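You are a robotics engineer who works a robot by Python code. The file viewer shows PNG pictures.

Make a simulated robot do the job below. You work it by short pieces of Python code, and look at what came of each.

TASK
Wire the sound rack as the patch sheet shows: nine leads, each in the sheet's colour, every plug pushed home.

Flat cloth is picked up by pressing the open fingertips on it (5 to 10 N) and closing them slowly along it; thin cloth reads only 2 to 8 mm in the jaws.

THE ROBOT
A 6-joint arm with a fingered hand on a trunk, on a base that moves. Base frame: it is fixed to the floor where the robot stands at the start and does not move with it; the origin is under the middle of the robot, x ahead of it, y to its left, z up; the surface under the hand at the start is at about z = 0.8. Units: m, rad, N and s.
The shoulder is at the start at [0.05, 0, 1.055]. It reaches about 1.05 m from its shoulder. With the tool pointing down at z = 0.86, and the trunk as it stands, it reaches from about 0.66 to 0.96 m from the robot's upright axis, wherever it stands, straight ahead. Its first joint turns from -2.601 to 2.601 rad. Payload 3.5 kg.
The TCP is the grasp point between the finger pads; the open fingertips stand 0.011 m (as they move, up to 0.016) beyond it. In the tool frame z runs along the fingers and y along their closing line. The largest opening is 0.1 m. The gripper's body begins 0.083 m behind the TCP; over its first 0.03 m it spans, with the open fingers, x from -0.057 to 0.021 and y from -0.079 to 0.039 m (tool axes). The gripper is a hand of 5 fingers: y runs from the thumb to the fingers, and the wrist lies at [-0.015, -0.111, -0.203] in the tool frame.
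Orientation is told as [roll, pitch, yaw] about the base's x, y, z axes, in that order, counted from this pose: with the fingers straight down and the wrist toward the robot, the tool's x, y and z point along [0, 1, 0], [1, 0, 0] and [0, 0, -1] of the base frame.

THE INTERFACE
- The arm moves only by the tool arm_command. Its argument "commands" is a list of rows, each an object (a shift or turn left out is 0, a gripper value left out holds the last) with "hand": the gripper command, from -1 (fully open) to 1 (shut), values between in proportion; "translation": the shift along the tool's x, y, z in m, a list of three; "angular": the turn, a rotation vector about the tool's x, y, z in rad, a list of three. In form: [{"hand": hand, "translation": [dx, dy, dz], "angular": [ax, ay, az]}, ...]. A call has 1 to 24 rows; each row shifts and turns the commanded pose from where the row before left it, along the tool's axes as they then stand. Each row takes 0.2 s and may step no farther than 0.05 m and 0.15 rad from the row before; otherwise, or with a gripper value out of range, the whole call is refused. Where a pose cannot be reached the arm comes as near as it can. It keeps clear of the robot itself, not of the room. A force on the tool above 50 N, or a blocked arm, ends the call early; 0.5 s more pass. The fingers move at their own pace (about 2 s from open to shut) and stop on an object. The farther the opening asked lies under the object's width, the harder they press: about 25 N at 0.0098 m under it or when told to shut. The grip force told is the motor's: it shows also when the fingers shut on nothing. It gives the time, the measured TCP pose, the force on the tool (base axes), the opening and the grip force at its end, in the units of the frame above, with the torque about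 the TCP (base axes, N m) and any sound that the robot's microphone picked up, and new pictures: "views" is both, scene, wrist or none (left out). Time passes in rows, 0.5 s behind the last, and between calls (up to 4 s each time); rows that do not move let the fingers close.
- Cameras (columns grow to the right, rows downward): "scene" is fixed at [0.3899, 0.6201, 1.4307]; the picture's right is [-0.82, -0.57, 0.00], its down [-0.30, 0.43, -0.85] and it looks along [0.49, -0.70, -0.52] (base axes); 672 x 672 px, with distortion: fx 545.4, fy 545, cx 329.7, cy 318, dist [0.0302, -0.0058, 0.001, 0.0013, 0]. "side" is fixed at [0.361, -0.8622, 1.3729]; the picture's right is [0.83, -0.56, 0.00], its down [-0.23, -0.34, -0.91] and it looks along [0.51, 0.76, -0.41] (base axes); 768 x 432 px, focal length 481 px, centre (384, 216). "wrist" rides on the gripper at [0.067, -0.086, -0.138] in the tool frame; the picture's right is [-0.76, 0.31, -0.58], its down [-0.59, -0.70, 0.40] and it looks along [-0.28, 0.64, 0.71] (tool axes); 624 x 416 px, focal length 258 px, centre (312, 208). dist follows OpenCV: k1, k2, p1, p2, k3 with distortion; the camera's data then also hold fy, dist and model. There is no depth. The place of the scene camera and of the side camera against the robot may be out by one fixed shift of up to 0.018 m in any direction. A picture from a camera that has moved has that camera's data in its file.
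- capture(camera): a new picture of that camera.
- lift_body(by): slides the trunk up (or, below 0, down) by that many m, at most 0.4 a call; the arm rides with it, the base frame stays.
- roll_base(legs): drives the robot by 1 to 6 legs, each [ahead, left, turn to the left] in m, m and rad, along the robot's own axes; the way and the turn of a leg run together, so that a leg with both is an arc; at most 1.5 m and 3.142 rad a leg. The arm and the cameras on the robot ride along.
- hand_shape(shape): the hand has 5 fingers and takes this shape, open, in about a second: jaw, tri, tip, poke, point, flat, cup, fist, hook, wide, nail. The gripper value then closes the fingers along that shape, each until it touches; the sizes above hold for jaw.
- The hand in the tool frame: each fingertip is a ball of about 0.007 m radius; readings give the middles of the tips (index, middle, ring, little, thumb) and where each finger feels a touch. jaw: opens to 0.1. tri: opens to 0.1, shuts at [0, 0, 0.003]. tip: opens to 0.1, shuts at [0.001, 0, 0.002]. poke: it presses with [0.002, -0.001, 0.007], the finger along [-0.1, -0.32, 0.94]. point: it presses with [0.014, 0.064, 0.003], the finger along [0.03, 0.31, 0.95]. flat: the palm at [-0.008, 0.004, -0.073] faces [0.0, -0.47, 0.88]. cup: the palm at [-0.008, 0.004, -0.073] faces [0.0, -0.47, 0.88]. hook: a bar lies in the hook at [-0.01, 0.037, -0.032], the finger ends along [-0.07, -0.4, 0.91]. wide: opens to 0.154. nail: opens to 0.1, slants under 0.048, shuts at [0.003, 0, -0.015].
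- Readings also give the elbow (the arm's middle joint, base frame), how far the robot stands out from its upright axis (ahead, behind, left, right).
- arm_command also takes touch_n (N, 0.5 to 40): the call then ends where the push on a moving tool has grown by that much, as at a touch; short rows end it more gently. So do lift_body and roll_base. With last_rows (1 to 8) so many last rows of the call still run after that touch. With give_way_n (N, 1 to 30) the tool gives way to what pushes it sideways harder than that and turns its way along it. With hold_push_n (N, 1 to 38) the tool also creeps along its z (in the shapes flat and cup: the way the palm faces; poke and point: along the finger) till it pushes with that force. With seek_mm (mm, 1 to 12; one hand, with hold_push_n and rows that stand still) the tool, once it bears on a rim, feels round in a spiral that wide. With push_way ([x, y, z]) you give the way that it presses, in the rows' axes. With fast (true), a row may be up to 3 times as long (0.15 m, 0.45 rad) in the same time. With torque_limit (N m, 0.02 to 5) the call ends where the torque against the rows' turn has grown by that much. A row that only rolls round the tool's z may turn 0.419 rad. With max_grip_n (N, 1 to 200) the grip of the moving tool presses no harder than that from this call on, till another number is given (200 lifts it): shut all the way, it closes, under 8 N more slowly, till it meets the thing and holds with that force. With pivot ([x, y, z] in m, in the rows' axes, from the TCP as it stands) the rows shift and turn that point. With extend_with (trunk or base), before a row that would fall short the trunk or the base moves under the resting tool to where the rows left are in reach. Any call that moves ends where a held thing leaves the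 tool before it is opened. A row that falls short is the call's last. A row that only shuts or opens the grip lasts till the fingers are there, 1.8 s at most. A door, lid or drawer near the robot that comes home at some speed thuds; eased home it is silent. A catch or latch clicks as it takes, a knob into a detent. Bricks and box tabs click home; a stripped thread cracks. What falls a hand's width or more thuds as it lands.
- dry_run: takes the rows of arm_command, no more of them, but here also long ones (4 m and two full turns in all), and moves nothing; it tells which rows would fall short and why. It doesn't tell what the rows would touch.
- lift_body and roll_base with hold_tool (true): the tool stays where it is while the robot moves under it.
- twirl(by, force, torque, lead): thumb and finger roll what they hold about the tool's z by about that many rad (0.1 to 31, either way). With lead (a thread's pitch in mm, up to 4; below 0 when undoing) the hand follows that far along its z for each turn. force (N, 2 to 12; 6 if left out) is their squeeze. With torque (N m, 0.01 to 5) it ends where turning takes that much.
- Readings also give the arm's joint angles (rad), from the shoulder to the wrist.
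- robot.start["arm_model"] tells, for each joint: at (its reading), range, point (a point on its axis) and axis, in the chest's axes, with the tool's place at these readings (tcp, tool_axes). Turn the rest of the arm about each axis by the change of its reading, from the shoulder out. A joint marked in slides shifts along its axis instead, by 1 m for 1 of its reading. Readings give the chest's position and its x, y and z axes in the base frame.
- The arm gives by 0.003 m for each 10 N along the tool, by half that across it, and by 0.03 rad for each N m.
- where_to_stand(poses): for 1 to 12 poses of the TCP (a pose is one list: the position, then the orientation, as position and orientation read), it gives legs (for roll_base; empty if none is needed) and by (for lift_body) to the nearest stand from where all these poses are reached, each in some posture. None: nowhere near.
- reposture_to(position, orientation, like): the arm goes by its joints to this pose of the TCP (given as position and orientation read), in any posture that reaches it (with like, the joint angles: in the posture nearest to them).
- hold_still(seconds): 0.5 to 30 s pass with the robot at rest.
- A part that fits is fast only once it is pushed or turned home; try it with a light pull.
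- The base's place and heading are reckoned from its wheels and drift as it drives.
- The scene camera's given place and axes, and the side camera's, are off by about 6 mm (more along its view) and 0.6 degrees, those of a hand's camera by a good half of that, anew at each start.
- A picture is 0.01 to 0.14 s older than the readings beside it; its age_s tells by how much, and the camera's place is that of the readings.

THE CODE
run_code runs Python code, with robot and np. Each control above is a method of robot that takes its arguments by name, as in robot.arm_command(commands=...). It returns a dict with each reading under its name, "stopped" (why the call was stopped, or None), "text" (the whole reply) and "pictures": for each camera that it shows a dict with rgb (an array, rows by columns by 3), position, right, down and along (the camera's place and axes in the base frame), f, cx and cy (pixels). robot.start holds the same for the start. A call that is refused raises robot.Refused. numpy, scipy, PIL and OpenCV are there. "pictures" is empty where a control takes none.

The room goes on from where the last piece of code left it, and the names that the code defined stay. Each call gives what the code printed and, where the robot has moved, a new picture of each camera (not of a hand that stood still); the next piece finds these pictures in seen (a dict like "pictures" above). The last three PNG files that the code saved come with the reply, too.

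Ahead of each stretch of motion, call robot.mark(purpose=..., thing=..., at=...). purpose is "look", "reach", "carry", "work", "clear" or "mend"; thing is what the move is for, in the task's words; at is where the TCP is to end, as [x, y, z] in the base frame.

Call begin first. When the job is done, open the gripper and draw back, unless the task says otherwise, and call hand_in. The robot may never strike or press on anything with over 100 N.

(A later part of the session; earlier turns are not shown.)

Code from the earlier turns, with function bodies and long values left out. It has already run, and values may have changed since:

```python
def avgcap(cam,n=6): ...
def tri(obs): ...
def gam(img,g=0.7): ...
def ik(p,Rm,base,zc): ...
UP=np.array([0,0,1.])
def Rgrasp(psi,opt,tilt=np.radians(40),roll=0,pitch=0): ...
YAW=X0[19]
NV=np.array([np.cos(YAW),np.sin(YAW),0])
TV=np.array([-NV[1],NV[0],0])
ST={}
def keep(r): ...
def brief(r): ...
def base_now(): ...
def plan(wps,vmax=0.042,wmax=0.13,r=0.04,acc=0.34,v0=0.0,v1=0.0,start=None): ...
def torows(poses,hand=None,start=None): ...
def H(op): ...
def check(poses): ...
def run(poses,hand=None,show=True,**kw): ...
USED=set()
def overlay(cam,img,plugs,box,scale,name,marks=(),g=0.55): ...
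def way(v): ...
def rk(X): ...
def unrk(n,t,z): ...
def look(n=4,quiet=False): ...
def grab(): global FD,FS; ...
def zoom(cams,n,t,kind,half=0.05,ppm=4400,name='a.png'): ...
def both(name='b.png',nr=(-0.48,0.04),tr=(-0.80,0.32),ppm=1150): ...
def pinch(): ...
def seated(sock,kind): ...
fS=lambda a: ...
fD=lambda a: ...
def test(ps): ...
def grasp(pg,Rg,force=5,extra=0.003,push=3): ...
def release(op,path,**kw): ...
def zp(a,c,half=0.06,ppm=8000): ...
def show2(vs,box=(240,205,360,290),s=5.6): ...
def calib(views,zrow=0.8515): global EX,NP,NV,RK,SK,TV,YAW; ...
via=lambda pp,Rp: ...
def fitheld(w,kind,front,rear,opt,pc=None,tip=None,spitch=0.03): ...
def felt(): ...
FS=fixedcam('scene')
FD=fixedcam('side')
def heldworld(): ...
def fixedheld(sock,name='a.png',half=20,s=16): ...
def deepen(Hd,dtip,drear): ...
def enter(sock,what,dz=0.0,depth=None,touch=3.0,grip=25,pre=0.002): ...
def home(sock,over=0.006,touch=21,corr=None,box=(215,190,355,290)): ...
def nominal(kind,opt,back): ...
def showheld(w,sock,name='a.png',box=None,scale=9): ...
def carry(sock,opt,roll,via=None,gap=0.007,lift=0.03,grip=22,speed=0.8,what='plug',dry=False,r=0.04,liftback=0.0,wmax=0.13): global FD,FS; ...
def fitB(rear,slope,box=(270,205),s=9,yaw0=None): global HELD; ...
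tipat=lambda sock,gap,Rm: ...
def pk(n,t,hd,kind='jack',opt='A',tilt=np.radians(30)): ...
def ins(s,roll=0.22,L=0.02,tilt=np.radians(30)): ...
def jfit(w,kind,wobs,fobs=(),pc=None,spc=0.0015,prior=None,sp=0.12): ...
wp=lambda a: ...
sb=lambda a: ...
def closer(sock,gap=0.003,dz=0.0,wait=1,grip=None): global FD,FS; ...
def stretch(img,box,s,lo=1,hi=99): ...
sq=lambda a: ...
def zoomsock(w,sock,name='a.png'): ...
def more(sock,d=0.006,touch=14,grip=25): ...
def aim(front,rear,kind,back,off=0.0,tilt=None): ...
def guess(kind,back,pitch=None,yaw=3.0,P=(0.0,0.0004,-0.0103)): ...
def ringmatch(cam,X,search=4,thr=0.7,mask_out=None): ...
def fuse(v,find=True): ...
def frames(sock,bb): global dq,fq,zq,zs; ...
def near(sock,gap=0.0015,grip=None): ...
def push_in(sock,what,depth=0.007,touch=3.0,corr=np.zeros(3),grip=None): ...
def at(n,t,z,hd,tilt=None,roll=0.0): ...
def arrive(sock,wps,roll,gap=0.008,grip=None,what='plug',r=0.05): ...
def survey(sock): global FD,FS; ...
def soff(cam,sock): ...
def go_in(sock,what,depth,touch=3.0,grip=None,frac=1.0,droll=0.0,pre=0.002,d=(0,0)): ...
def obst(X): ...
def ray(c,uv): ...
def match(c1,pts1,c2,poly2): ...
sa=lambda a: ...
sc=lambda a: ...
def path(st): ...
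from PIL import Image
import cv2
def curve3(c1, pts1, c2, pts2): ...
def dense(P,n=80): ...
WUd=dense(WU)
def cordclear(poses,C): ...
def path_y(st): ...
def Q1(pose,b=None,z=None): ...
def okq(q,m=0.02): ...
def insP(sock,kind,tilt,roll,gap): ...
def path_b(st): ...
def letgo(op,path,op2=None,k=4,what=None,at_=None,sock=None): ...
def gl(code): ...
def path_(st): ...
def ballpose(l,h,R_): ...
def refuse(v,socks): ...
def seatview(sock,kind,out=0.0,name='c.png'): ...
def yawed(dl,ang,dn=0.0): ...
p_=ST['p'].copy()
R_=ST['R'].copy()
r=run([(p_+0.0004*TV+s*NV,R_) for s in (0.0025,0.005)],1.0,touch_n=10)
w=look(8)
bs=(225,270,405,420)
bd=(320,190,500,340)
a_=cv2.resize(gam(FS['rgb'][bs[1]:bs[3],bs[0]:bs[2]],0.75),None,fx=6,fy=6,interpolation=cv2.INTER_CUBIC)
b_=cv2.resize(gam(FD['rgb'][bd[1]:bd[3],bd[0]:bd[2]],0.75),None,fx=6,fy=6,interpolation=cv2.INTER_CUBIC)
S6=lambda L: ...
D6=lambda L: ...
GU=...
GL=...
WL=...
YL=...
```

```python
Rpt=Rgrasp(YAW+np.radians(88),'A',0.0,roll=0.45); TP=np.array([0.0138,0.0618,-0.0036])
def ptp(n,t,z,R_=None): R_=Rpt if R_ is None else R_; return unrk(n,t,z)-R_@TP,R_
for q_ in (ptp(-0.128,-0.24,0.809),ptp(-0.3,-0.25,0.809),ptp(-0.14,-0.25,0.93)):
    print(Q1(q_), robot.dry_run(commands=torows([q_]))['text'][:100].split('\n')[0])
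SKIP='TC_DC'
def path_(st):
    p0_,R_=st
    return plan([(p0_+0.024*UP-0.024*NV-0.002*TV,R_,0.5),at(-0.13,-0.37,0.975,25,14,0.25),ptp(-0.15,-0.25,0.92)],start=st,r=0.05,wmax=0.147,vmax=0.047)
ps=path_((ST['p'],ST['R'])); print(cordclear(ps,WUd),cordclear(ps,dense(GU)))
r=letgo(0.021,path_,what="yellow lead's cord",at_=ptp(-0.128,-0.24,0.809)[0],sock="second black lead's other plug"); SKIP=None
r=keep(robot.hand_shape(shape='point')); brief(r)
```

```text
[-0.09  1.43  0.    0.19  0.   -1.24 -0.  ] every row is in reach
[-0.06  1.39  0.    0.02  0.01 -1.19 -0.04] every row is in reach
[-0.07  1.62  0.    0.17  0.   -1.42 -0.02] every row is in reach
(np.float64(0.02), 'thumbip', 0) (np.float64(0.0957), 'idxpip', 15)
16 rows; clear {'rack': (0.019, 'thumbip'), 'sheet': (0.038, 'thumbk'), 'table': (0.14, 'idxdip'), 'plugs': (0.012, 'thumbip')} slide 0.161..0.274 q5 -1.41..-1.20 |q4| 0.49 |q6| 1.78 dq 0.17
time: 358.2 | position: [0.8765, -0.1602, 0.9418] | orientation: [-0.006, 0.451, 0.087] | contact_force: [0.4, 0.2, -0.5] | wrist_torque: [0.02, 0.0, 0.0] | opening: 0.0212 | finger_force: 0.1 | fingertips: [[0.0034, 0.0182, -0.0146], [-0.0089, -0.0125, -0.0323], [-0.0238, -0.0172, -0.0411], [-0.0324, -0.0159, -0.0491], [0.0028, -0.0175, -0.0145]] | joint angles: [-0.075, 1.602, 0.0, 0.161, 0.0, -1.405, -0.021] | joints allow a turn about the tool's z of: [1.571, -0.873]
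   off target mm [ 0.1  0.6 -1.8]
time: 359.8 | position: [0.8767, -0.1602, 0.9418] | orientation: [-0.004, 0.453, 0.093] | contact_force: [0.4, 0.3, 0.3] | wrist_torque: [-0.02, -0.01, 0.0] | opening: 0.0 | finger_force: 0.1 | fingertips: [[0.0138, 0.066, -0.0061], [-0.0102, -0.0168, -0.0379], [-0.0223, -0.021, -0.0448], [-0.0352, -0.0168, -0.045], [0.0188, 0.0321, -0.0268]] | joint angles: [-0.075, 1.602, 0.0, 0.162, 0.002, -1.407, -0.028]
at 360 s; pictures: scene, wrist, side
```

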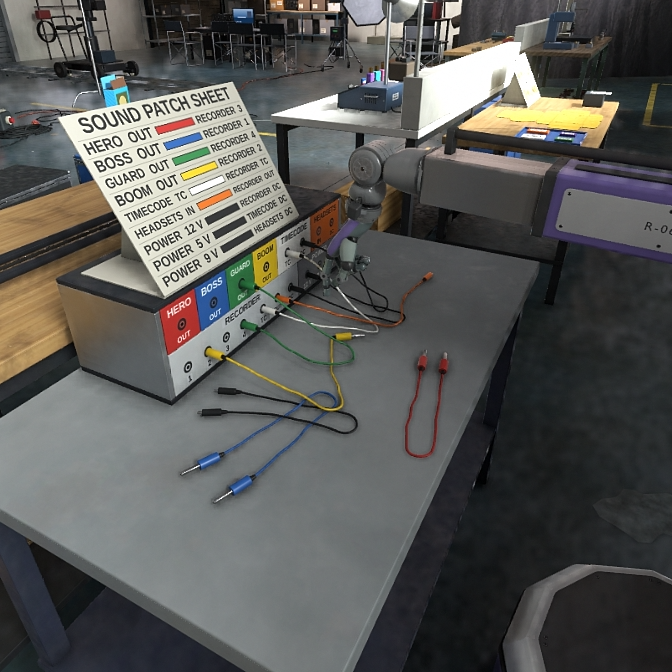

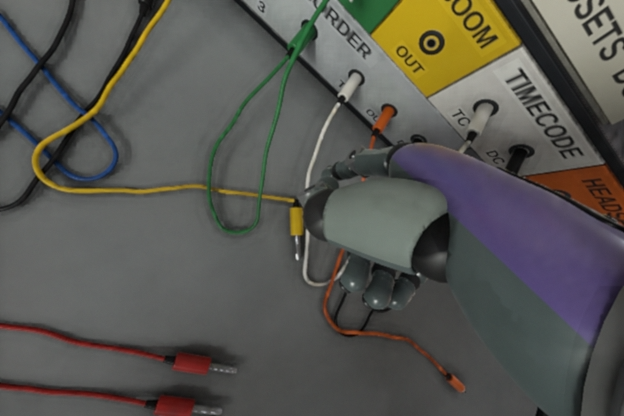

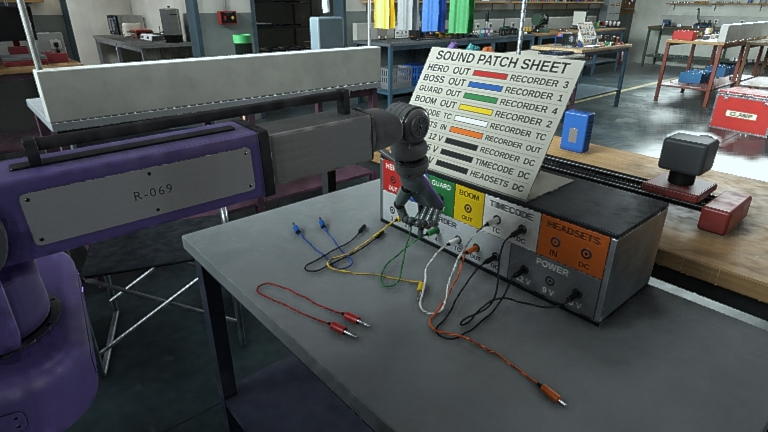

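```python
TP=np.array(ST['fingertips'][0]); w=look(4); print(rk(ST['p']+ST['R']@TP))
ps=plan([ptp(-0.128,-0.238,0.86),ptp(-0.127,-0.238,0.816)+(0.6,)],r=0.02)
robot.mark(purpose="mend",thing="yellow lead's cord",at=[float(x) for x in ptp(-0.30,-0.25,0.809)[0]])
r=run(ps,show=False)
r=run([ptp(-0.128,-0.239,z) for z in (0.8125,0.8092,0.807)],touch_n=2.0); w=look(3,True); P_=rk(ST['p']+ST['R']@TP); print(P_)
if P_[2]<0.813:
    z_=P_[2]
    ps=plan([ptp(-0.16,-0.246,z_),ptp(-0.205,-0.254,z_),ptp(-0.25,-0.252,z_),ptp(-0.295,-0.24,z_)],vmax=0.016,r=0.03,acc=0.5)
    r=run(ps,hold_push_n=1.5,push_way=way(-UP)); w=look(4,True); print(rk(ST['p']+ST['R']@TP))
grab(); both('b.png',nr=(-0.42,0.0),tr=(-0.45,0.2),ppm=1600)
```

```text
look: socks ['BOOM'] d [-0.6 -1.6 -0.2 -0.5 -1.9  0.1] res [0.04]
[-0.1458 -0.2506  0.9183]
time: 362.5 | position: [0.8913, -0.1464, 0.8325] | orientation: [0.008, 0.452, 0.083] | contact_force: [0.3, -0.2, -0.1] | wrist_torque: [0.02, 0.01, -0.01] | opening: 0.0 | finger_force: 0.0 | fingertips: [[0.0137, 0.0623, -0.0044], [-0.01, -0.019, -0.0445], [-0.0225, -0.0222, -0.0509], [-0.0338, -0.0185, -0.0553], [0.0177, 0.0302, -0.0248]] | joint angles: [-0.091, 1.435, 0.0, 0.183, 0.007, -1.241, 0.005] | joints allow a turn about the tool's z of: [1.745, -1.047]
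   off target mm [-0.8  1.3  2.3] rad [ 0.007  0.003 -0.006]
[-0.1287 -0.2381  0.8091]
time: 365.7 | position: [0.7272, -0.1691, 0.8302] | orientation: [-0.002, 0.441, 0.088] | contact_force: [0.5, -0.1, 1.5] | wrist_torque: [0.01, -0.15, -0.01] | opening: 0.0 | finger_force: 0.0 | fingertips: [[0.0141, 0.0621, -0.0031], [-0.01, -0.019, -0.0445], [-0.0225, -0.0222, -0.0509], [-0.0338, -0.0185, -0.0553], [0.0177, 0.0302, -0.0248]] | touch: [[0.011, 0.0686, 0.0008], -, -, -, -] | joint angles: [-0.077, 1.384, 0.0, 0.019, 0.003, -1.182, -0.016] | joints allow a turn about the tool's z of: [1.745, -0.873]
   off target mm [ 0.8 -0.4 -2.2] rad [-0.001 -0.009  0.004]
[-0.2932 -0.2402  0.8076]
at 366 s; pictures: scene, wrist, side, b.png
```

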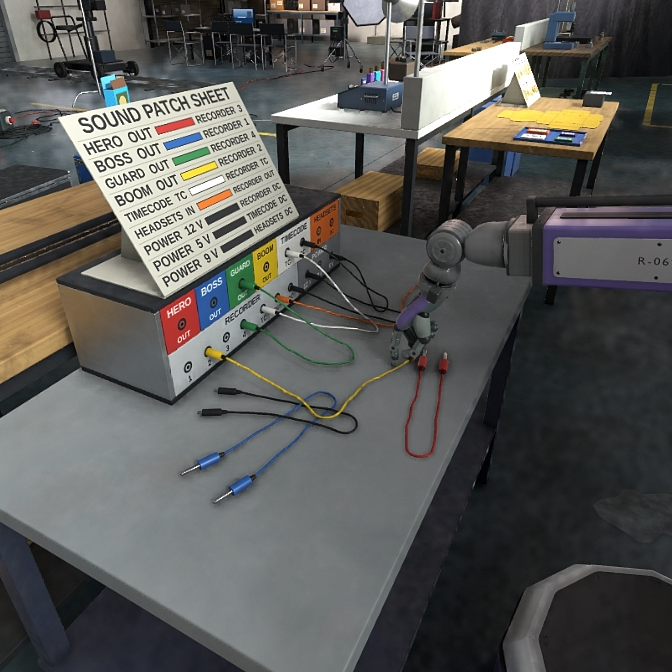

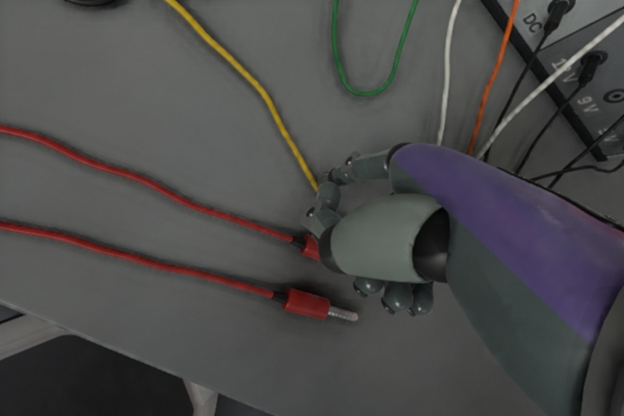

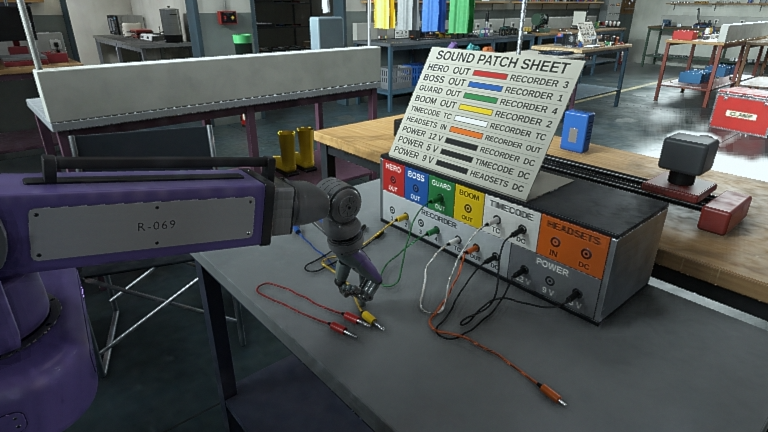

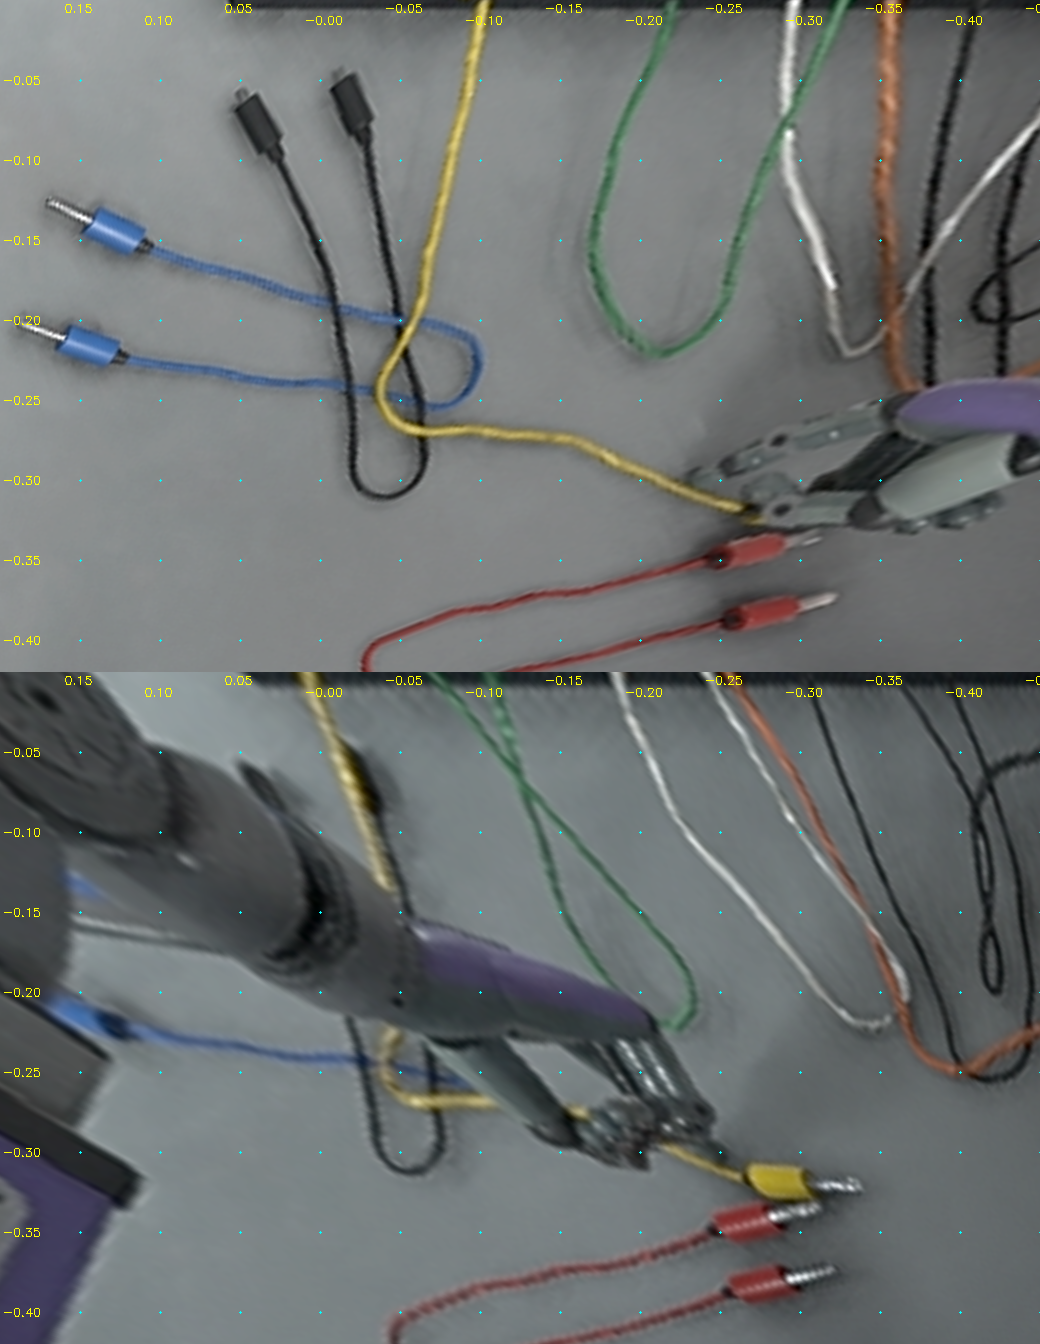

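```python
TP=np.array([0.0138,0.0622,-0.0036])
ps=plan([ptp(-0.291,-0.243,0.83),ptp(-0.322,-0.306,0.835)],r=0.015,vmax=0.03); print([Q1(q_)[3] for q_ in ps]); r=run(ps)
w=look(6); grab(); print(rk(ST['p']+ST['R']@TP)); c_=(-0.31,-0.29); zoom([FS,FD],*c_,'jack',0.07,5500,'a.png')
```

```text
[np.float64(0.02), np.float64(0.03), np.float64(0.02), np.float64(0.01), np.float64(0.01), np.float64(0.0)]
time: 367.6 | position: [0.7124, -0.2353, 0.859] | orientation: [-0.003, 0.462, 0.077] | contact_force: [-0.5, 0.2, -0.2] | wrist_torque: [0.0, 0.01, -0.01] | opening: 0.0 | finger_force: 0.0 | fingertips: [[0.0142, 0.0629, -0.003], [-0.01, -0.019, -0.0445], [-0.0225, -0.0222, -0.0509], [-0.0338, -0.0185, -0.0553], [0.0177, 0.0302, -0.0248]] | joint angles: [0.058, 1.44, 0.0, 0.003, 0.026, -1.257, -0.147] | joints allow a turn about the tool's z of: [0.0, -0.873]
   off target mm [0.4 1.8 0.2] rad [-0.004  0.012 -0.007]
look: socks [] d [-0.2 -0.   0.4  0.2 -0.6 -0.4] res []
[-0.3218 -0.3048  0.8349]
at 368 s; pictures: scene, wrist, side, a.png
```

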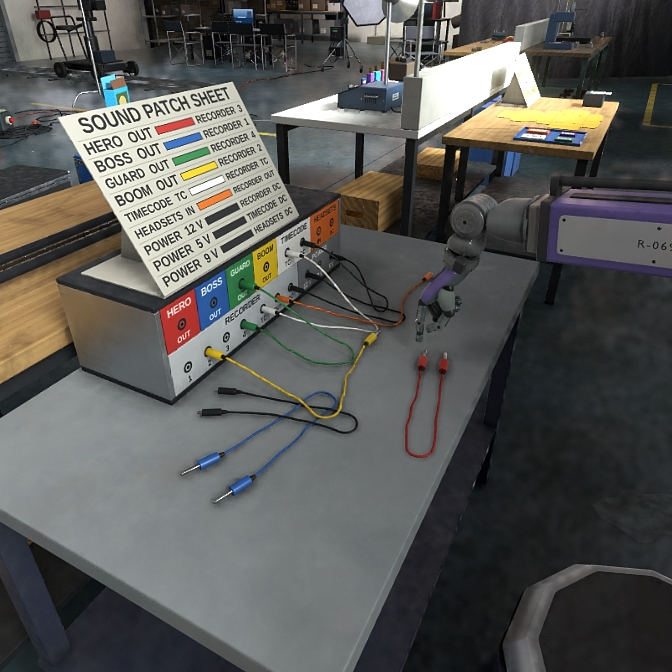

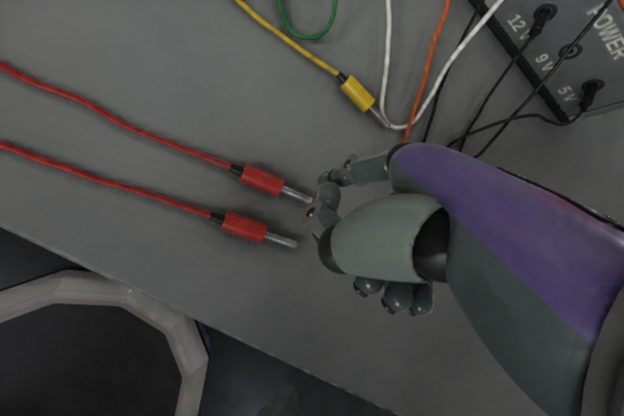

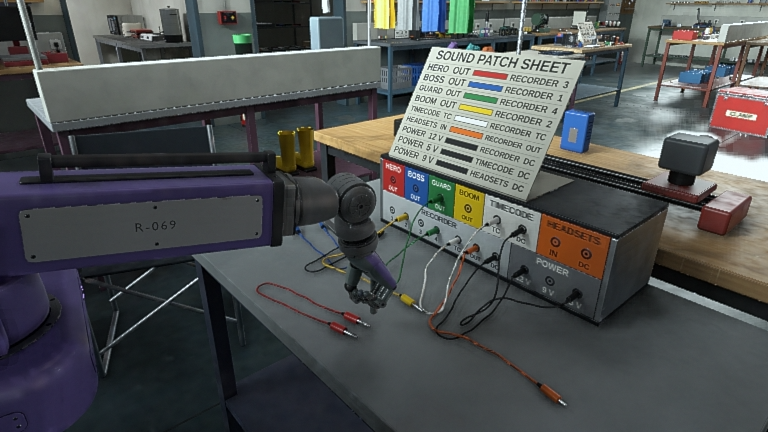

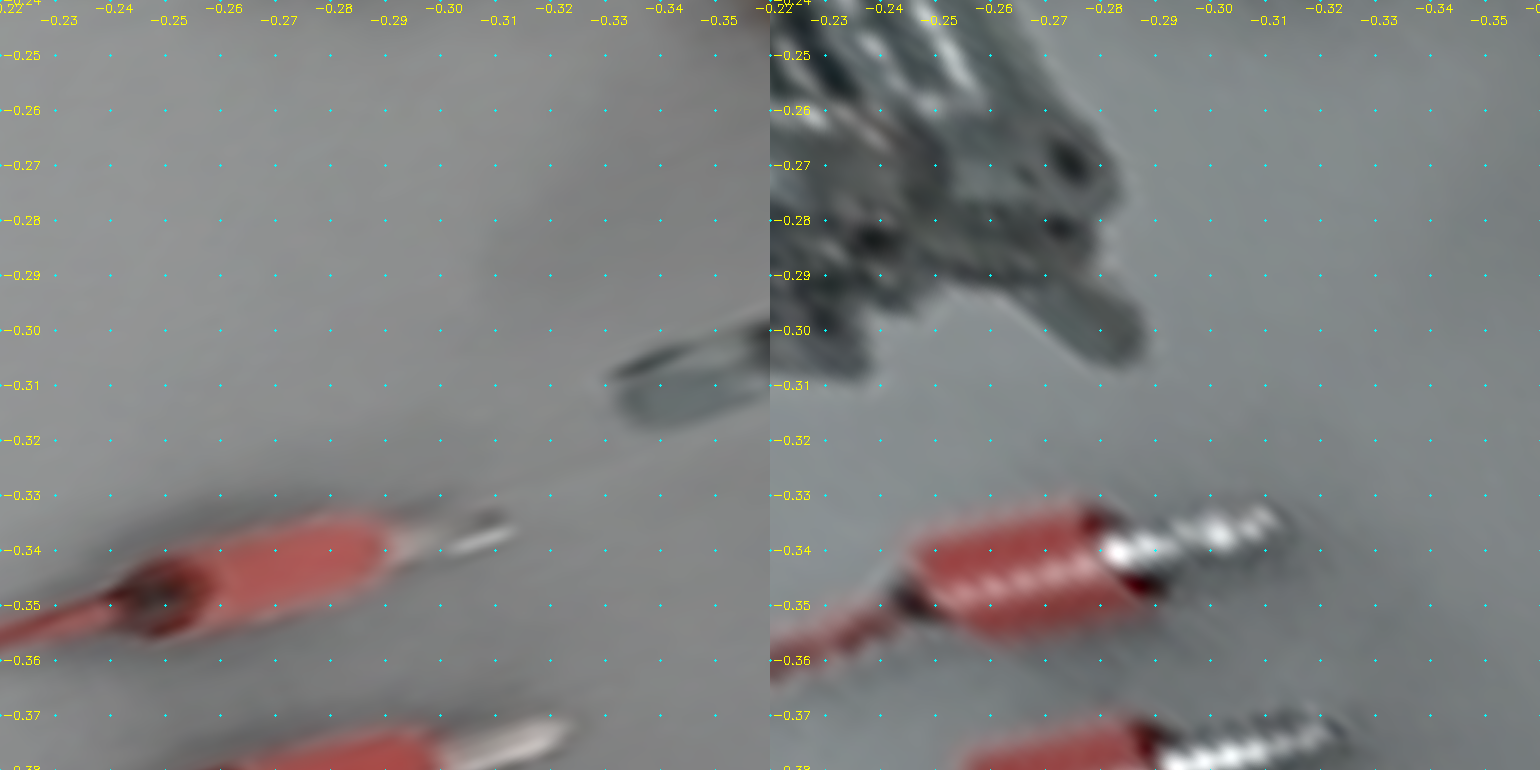

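```python
c_=(-0.225,-0.29); zoom([w['cam']|{'rgb':gam(w['rgb'])},FD],*c_,'jack',0.07,5500,'a.png')
T={'Y':[at(-0.226,-0.283,z,-96,21) for z in (0.809,0.835)]+[at(-0.26,-0.28,z,-96,21) for z in (0.809,0.835)],
 'BOOM':[insP('BOOM','jack',20,0.1,g) for g in (-0.008,0.1)],
 'bA2':[at(-0.08,0.035,z,25,28) for z in (0.808,0.88)],
 'red1':[at(-0.345,-0.263,z,-77,28) for z in (0.808,0.83)],'red2':[at(-0.383,-0.272,z,-77,28) for z in (0.808,0.83)],
 'blue1':[at(-0.147,0.123,z,65,28) for z in (0.808,0.86)],'blue2':[at(-0.217,0.14,z,72,22) for z in (0.808,0.86)],
 'R1':[insP('R1','jack',26,0.2,g) for g in (-0.008,0.1)],'R3':[insP('R3','jack',26,0.2,g) for g in (-0.008,0.1)],'HERO':[insP('HERO','jack',20,0.1,g) for g in (-0.008,0.1)]}
for zc_ in (1.10,1.1547):
  for bn in (-0.91,-0.88,-0.85,-0.83):
    for bt in (0.0,0.04,0.08,0.12):
        b=list(unrk(bn,bt,0)[:2])+[0.0]
        Qy=np.array([ik(p,R_,b,zc_) for p,R_ in T['Y']]); Qy[:,6]%=2*np.pi
        print(zc_,bn,bt,'fails:',[k for k,v in T.items() if not all(okq(ik(p,R_,b,zc_)) for p,R_ in v)],'Y slide %.3f q5 %.2f q6 %.2f'%(Qy[:,3].max(),Qy[:,5].min(),Qy[:,6].max()))
```

```text
1.1 -0.91 0.0 fails: ['Y'] Y slide 0.311 q5 -2.04 q6 3.04
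1.1 -0.91 0.04 fails: ['Y'] Y slide 0.322 q5 -2.02 q6 2.99
1.1 -0.91 0.08 fails: ['Y'] Y slide 0.335 q5 -2.00 q6 2.94
1.1 -0.91 0.12 fails: ['Y', 'BOOM'] Y slide 0.350 q5 -1.98 q6 2.90
1.1 -0.88 0.0 fails: ['Y'] Y slide 0.282 q5 -2.03 q6 3.03
1.1 -0.88 0.04 fails: ['Y'] Y slide 0.294 q5 -2.01 q6 2.98
1.1 -0.88 0.08 fails: ['Y', 'blue2'] Y slide 0.307 q5 -1.99 q6 2.93
1.1 -0.88 0.12 fails: [] Y slide 0.323 q5 -1.97 q6 2.89
1.1 -0.85 0.0 fails: ['Y', 'blue2'] Y slide 0.254 q5 -2.02 q6 3.02
1.1 -0.85 0.04 fails: ['Y', 'blue2'] Y slide 0.266 q5 -2.00 q6 2.97
1.1 -0.85 0.08 fails: ['blue2'] Y slide 0.280 q5 -1.98 q6 2.92
1.1 -0.85 0.12 fails: ['blue2'] Y slide 0.296 q5 -1.96 q6 2.88
1.1 -0.83 0.0 fails: ['Y', 'blue2'] Y slide 0.235 q5 -2.02 q6 3.02
1.1 -0.83 0.04 fails: ['Y', 'blue2'] Y slide 0.247 q5 -1.99 q6 2.96
1.1 -0.83 0.08 fails: ['blue2'] Y slide 0.262 q5 -1.97 q6 2.91
1.1 -0.83 0.12 fails: ['blue2'] Y slide 0.278 q5 -1.95 q6 2.87
1.1547 -0.91 0.0 fails: ['Y'] Y slide 0.321 q5 -1.98 q6 3.07
1.1547 -0.91 0.04 fails: ['Y'] Y slide 0.332 q5 -1.96 q6 3.02
1.1547 -0.91 0.08 fails: ['Y'] Y slide 0.345 q5 -1.94 q6 2.98
1.1547 -0.91 0.12 fails: ['Y', 'BOOM'] Y slide 0.360 q5 -1.92 q6 2.93
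1.1547 -0.88 0.0 fails: ['Y'] Y slide 0.293 q5 -1.97 q6 3.06
1.1547 -0.88 0.04 fails: ['Y'] Y slide 0.304 q5 -1.95 q6 3.01
1.1547 -0.88 0.08 fails: [] Y slide 0.318 q5 -1.93 q6 2.97
1.1547 -0.88 0.12 fails: ['Y'] Y slide 0.333 q5 -1.91 q6 2.92
1.1547 -0.85 0.0 fails: ['Y', 'blue2'] Y slide 0.265 q5 -1.96 q6 3.06
1.1547 -0.85 0.04 fails: ['Y', 'blue2'] Y slide 0.277 q5 -1.94 q6 3.01
1.1547 -0.85 0.08 fails: ['blue2'] Y slide 0.291 q5 -1.92 q6 2.96
1.1547 -0.85 0.12 fails: ['blue2'] Y slide 0.306 q5 -1.90 q6 2.91
1.1547 -0.83 0.0 fails: ['Y', 'blue2'] Y slide 0.246 q5 -1.95 q6 3.05
1.1547 -0.83 0.04 fails: ['Y', 'blue2'] Y slide 0.258 q5 -1.93 q6 3.00
1.1547 -0.83 0.08 fails: ['blue2'] Y slide 0.273 q5 -1.91 q6 2.95
1.1547 -0.83 0.12 fails: ['blue2'] Y slide 0.289 q5 -1.89 q6 2.90
at 368 s; pictures: a.png
```

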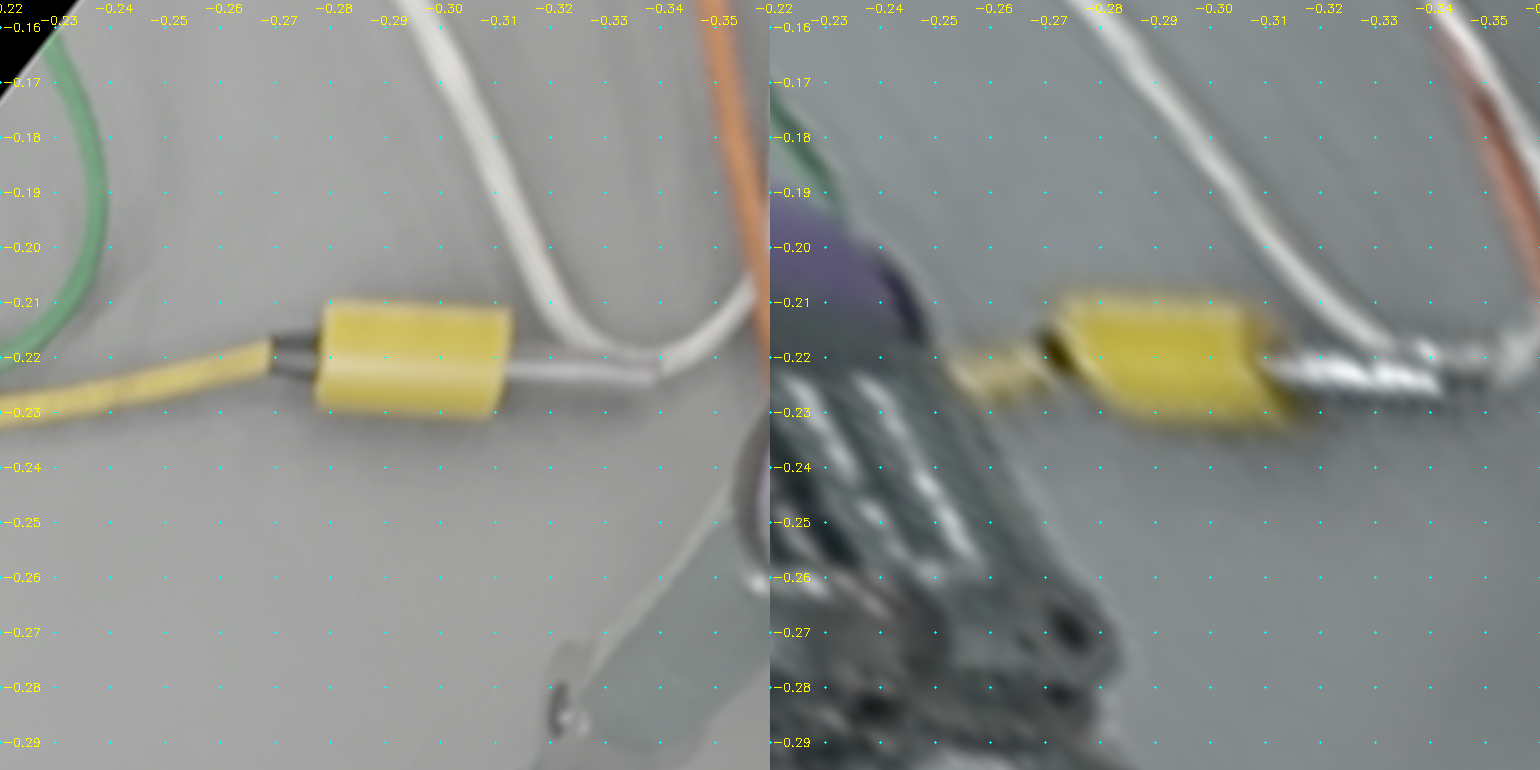

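```python
TILT=np.radians(22)
pg,Rg=aim((-0.2217,-0.3112),(-0.2198,-0.2785),'jack',0.022,off=2.0)
robot.mark(purpose="reach",thing="yellow lead's other plug",at=[float(x) for x in pg])
ps=plan([ptp(-0.27,-0.33,0.875),at(-0.235,-0.42,0.935,30,16,0.1)],r=0.04,wmax=0.147); Q=check(ps); assert Q[:,3].min()>0.002
r=run(ps,show=False)
r=keep(robot.hand_shape(shape='nail'))
base,zc=base_now(); d_=unrk(-0.88,0.04,0)[:2]-np.array(base[:2]); h_=base[2]
leg=[float(d_[0]*np.cos(h_)+d_[1]*np.sin(h_)),float(-d_[0]*np.sin(h_)+d_[1]*np.cos(h_)),0.0]; print(leg)
r=keep(robot.roll_base(legs=[leg])); brief(r); base,zc=base_now(); print(base,zc,rk(np.r_[base[:2],0]))
w=look(8); print(rk(pinch()))
```

```text
13 rows; clear {'rack': (0.207, 'idxpip'), 'sheet': (0.223, 'idxk'), 'table': (0.062, 'idxdip'), 'plugs': (0.166, 'idxpip')} slide 0.010..0.057 q5 -1.33..-0.96 |q4| 0.27 |q6| 1.00 dq 0.16
[-0.005696341643343254, 0.2783548301036693, 0.0]
time: 373.8 | position: [0.8631, -0.0541, 0.9185] | orientation: [0.279, 0.103, -0.926] | contact_force: [0.2, -0.1, 0.0] | wrist_torque: [0.01, 0.03, 0.02] | opening: 0.1001 | finger_force: 0.1 | fingertips: [[0.0013, 0.0558, -0.0014], [-0.0096, -0.0119, -0.033], [-0.0243, -0.0165, -0.0413], [-0.0344, -0.0157, -0.0483], [0.0003, -0.058, 0.0027]] | joint angles: [0.127, 1.508, 0.0, 0.056, -0.26, -0.958, 0.983]
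[0.1722, 0.0518, np.float64(-0.012100619475382596)] 1.1544 [-0.8814  0.0336  0.    ]
look: socks ['BOSS', 'BOOM', 'HS_IN', 'R3'] d [-0.3  1.2  0.6  1.   0.1  1.5] res [0.15 0.08 0.11 0.36]
[-0.209  -0.1546  0.9342]
at 374 s; pictures: scene, wrist, side
```

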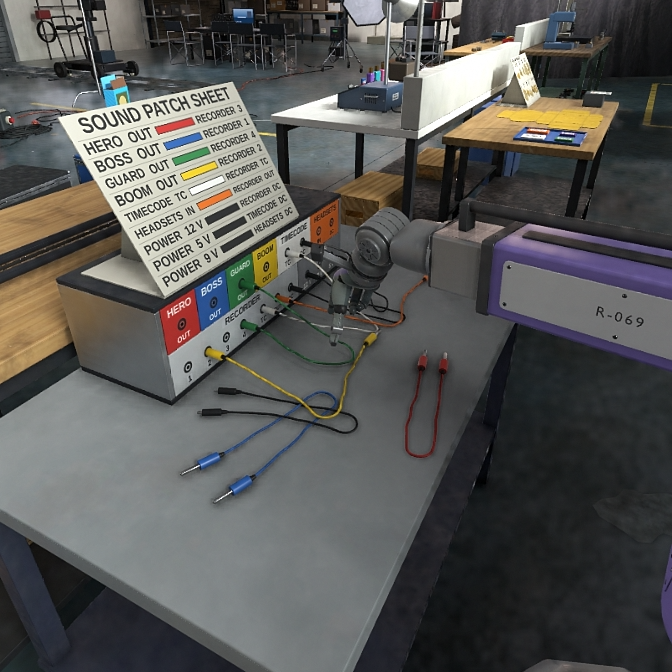

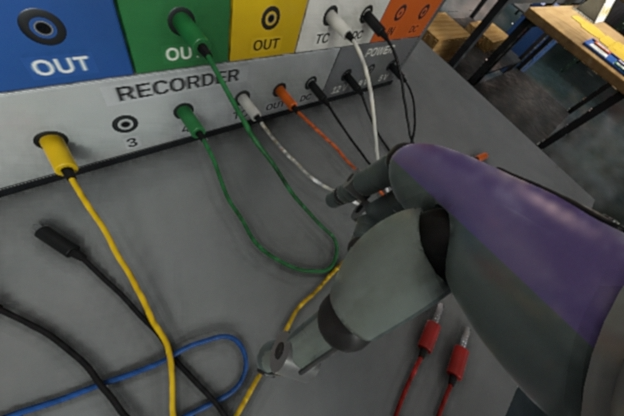

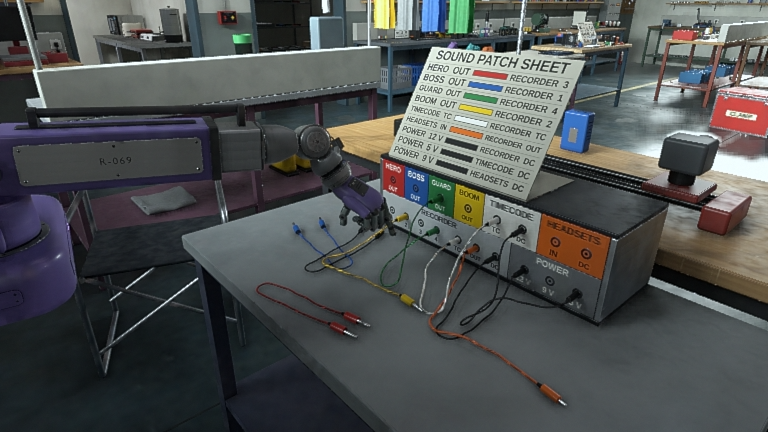

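```python
pg,Rg=aim((-0.2217,-0.3112),(-0.2198,-0.2785),'jack',0.022,off=3.0)
ps=plan([at(-0.235,-0.23,0.905,-45,21,0.0),(pg+0.04*UP-0.012*NV+0.004*TV,Rg),(pg+0.018*UP,Rg,0.6)],r=0.04,wmax=0.147); Q=check(ps+[(pg,Rg)]); print(Q[-1].round(2),cordclear(ps+[(pg,Rg)],dense(GU)),cordclear(ps+[(pg,Rg)],dense(WL)))
d_=robot.dry_run(commands=torows(ps+[(pg,Rg)])); print(d_['text'][:200])
if 'every row' in d_['text']:
    r=run(ps,H(0.026)); w=look(8); c_=(-0.222,-0.295); zoom([w['cam']|{'rgb':gam(w['rgb'])}],*c_,'jack',0.06,8000); print(rk(pinch()))
```

```text
19 rows; clear {'rack': (0.049, 'wrist'), 'sheet': (0.054, 'wrist'), 'table': (0.001, 'thumbip'), 'plugs': (0.013, 'wrist')} slide 0.057..0.299 q5 -1.93..-0.97 |q4| 0.72 |q6| 2.95 dq 0.17
[ 0.18  1.34  0.    0.3  -0.51 -1.88  2.95] (np.float64(0.0045), 'litt', 18) (np.float64(0.0028), 'thumbip', 18)
every row is in reach
fingertips at the last pose, as now bent (base frame): [[0.812, -0.2, 0.794], [0.877, -0.171, 0.82], [0.88, -0.154, 0.822], [0.878, -0.142, 0.825], [0.925, -0.187, 0.79]]
time: 377.8 | position: [0.8658, -0.1948, 0.811] | orientation: [0.384, 0.002, -3.03] | contact_force: [-0.5, -0.1, -0.3] | wrist_torque: [-0.01, 0.01, 0.03] | opening: 0.0262 | finger_force: 0.0 | fingertips: [[0.0027, 0.02, -0.0138], [-0.0087, -0.0124, -0.0325], [-0.0243, -0.0165, -0.0413], [-0.0328, -0.0161, -0.0488], [0.0019, -0.0211, -0.0154]] | joint angles: [0.176, 1.361, 0.0, 0.295, -0.511, -1.897, 2.939] | joints allow a turn about the tool's z of: [0.0, -5.76]
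   off target mm [-1.1 -2.5 -0.5] rad [ 0.    -0.002 -0.003]
look: socks [] d [ 0.1  1.8 -0.2  0.3  1.4 -1.4] res []
[-0.2215 -0.2894  0.8258]
at 378 s; pictures: scene, wrist, side, a.png
```

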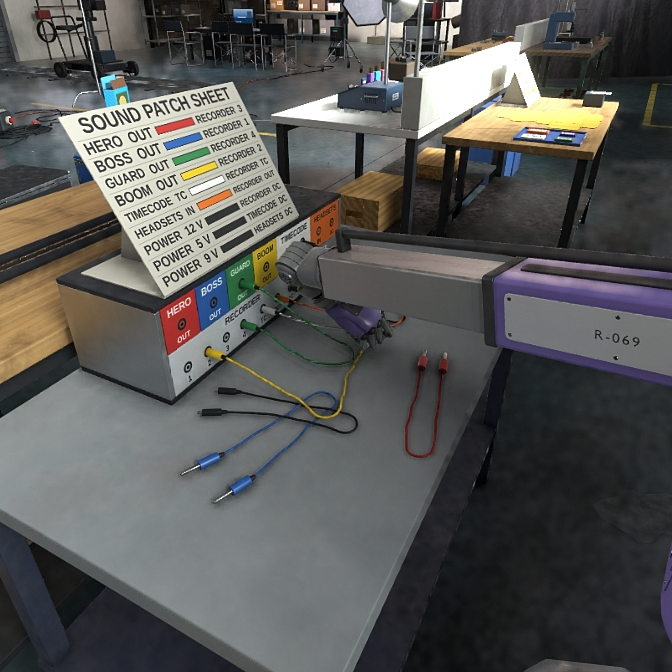

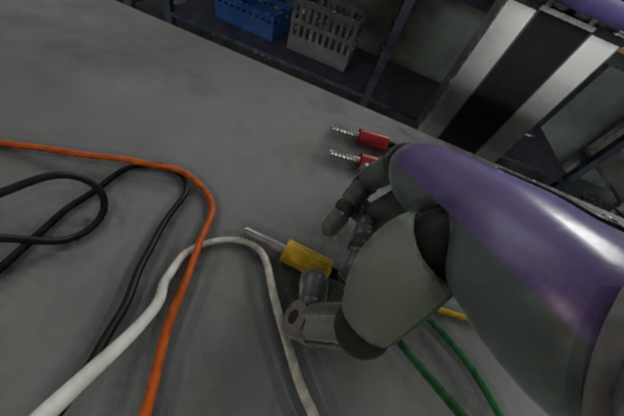

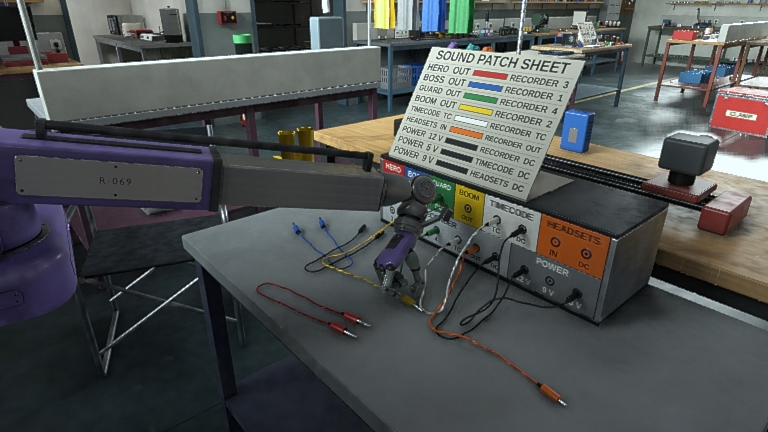

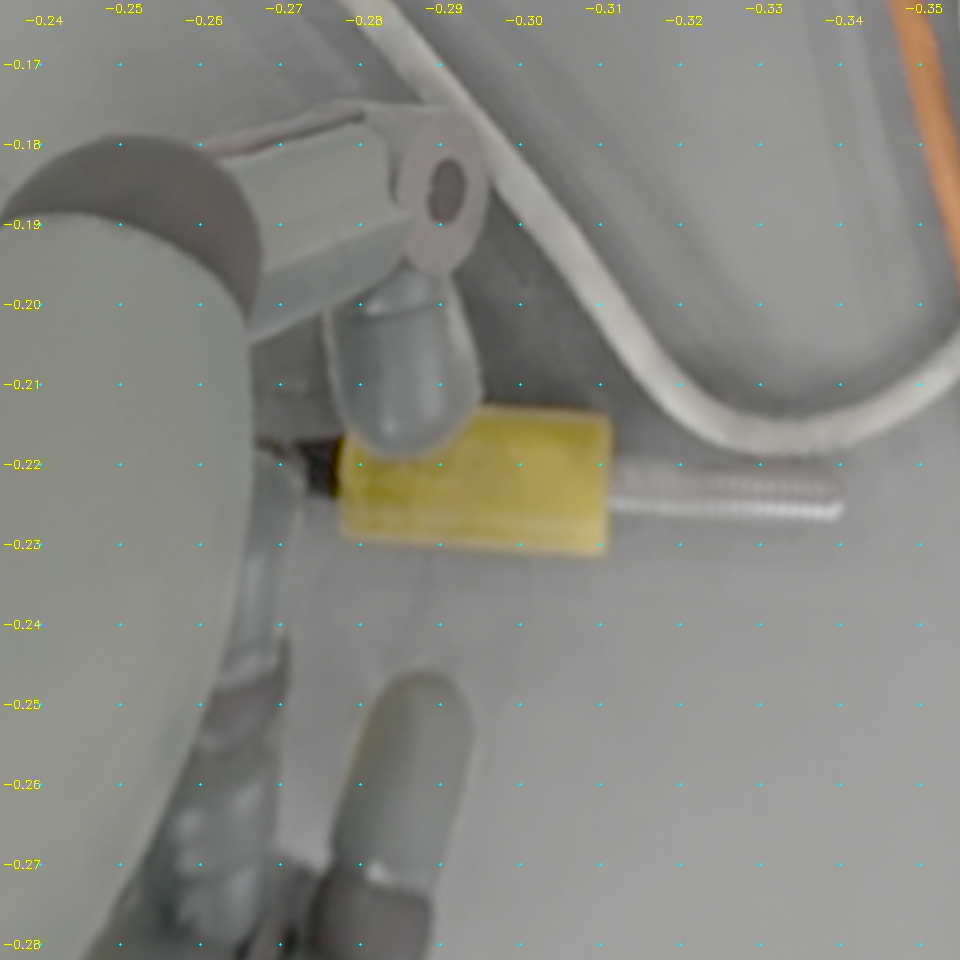

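```python
pg,Rg=aim(zp((609,485),c_),zp((341,472),c_),'jack',0.0225,off=2.5)
HELD=guess('jack',0.0225,yaw=2.5,P=(0.0015,0.0,-0.014))
w0,w1=grasp(pg,Rg); show2((w0,w1),box=(230,200,360,290),s=5.2); print(felt())
```

```text
down: [0.8663, -0.1924, 0.7937] [0.1, -1.3, 2.1] [[-0.0033, 0.0181, -0.0067], None, None, None, None] stopped in row 5: the force on
pinch [-0.2208 -0.2888  0.8093]
time: 381.7 | position: [0.8682, -0.1927, 0.7945] | orientation: [0.387, 0.0, -3.019] | contact_force: [-0.5, 0.8, 3.1] | mean force: [0.25, -0.24, 4.04] | wrist_torque: [0.0, 0.0, -0.02] | opening: 0.0087 | finger_force: 4.9 | fingertips: [[0.0044, 0.0127, -0.0143], [-0.0081, -0.0163, -0.044], [-0.0224, -0.0192, -0.0509], [-0.0319, -0.0164, -0.0606], [0.0035, -0.0125, -0.0146]] | touch: [[0.0042, 0.0059, -0.0145], -, -, -, [0.003, -0.0081, -0.0152]] | joint angles: [0.175, 1.34, 0.0, 0.298, -0.511, -1.876, 2.944] | joints allow a turn about the tool's z of: [0.0, -2.793]
pinch [-0.2192 -0.2884  0.8091]
[ 0.0036 -0.0011 -0.0149]
at 382 s; pictures: scene, wrist, side, a.png
```

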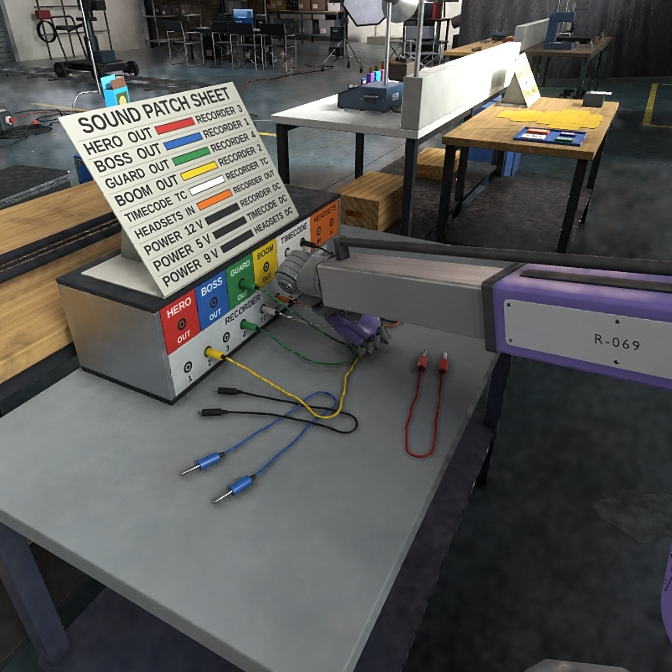

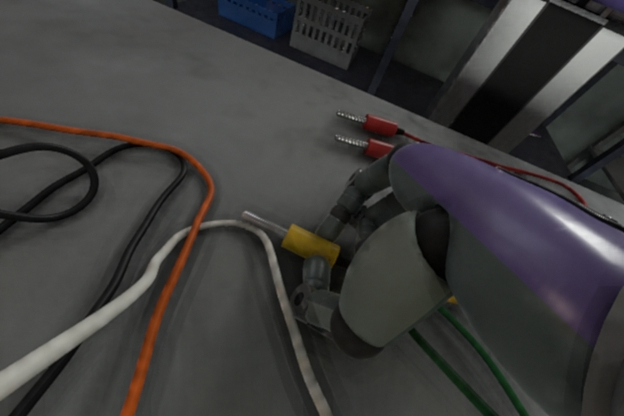

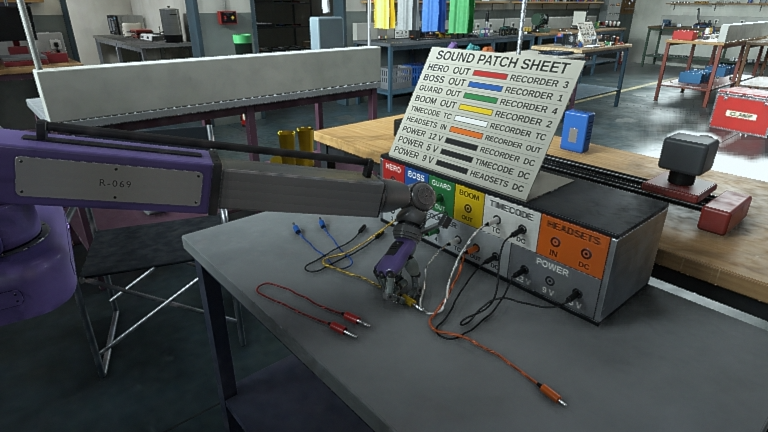

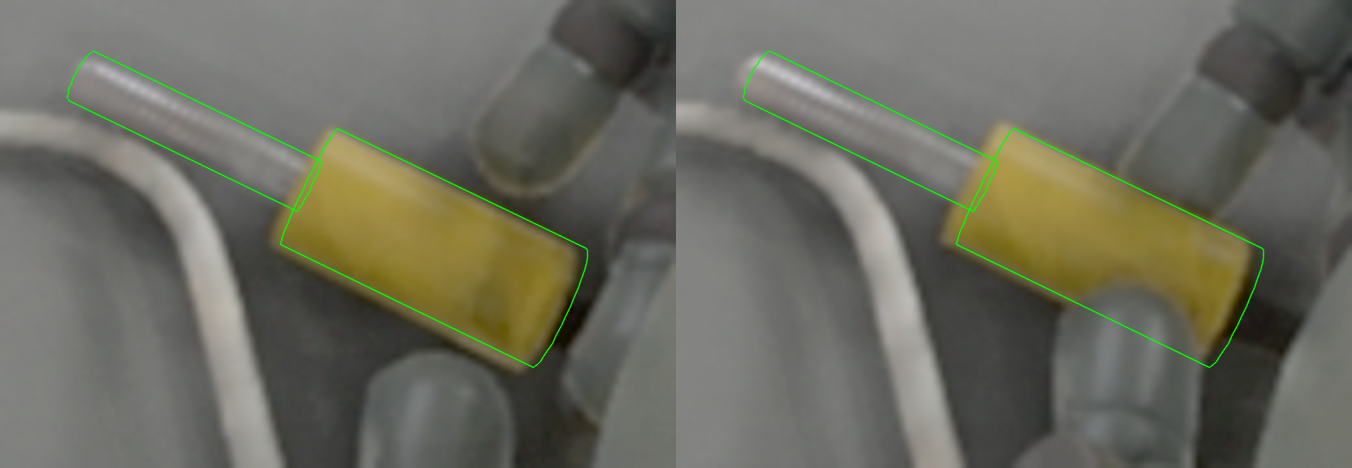

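```python
HELD=guess('jack',0.0237,pitch=20,yaw=2.5,P=(0.0012,0.0003,-0.0128))
roll=0.1
wps=[at(-0.228,-0.286,0.832,-86,22)+(0.3,),at(-0.245,-0.275,0.89,-48,22,0.0),at(-0.17,-0.26,0.94,-5,21,0.08)]
w=arrive('BOOM',wps,roll,gap=0.008,grip=22,what="yellow lead's other plug"); print(felt())
```

```text
22 rows; clear {'rack': (0.013, 'idxdip'), 'sheet': (0.023, 'idxk'), 'table': (0.01, 'thumbip'), 'plugs': (0.02, 'wrist')} slide 0.137..0.291 q5 -1.87..-1.08 |q4| 0.73 |q6| 2.92 dq 0.13
time: 386.1 | position: [1.0238, -0.1371, 0.9254] | orientation: [0.352, 0.103, -1.409] | contact_force: [-0.4, -0.8, -0.4] | wrist_torque: [0.01, -0.02, 0.02] | opening: 0.0058 | finger_force: 21.5 | fingertips: [[0.0032, 0.0101, -0.0147], [-0.0081, -0.0146, -0.0489], [-0.0224, -0.0198, -0.0551], [-0.0323, -0.0171, -0.0627], [0.0025, -0.0122, -0.0153]] | touch: [[0.004, 0.0068, -0.0139], -, -, -, [0.0022, -0.0083, -0.0131]] | joint angles: [0.145, 1.525, 0.0, 0.232, -0.48, -1.091, 1.518] | joints allow a turn about the tool's z of: [0.873, -2.793]
   off target mm [-0.5 -0.1 -1.8] rad [ 0.002  0.002 -0.002]
look: socks ['BOOM', 'HS_IN', 'HS_DC', 'P9'] d [-0.  -0.1 -0.3 -0.   1.2 -1.2] res [0.03 0.09 0.12 0.05]
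tip-socket (n,t,z) mm [-8.6 -0.3 -2.2] axis t,z deg [-0.2 -0.2]
[ 0.0031 -0.0008 -0.0135]
at 386 s; pictures: scene, wrist, side, a.png, b.png, c.png
```

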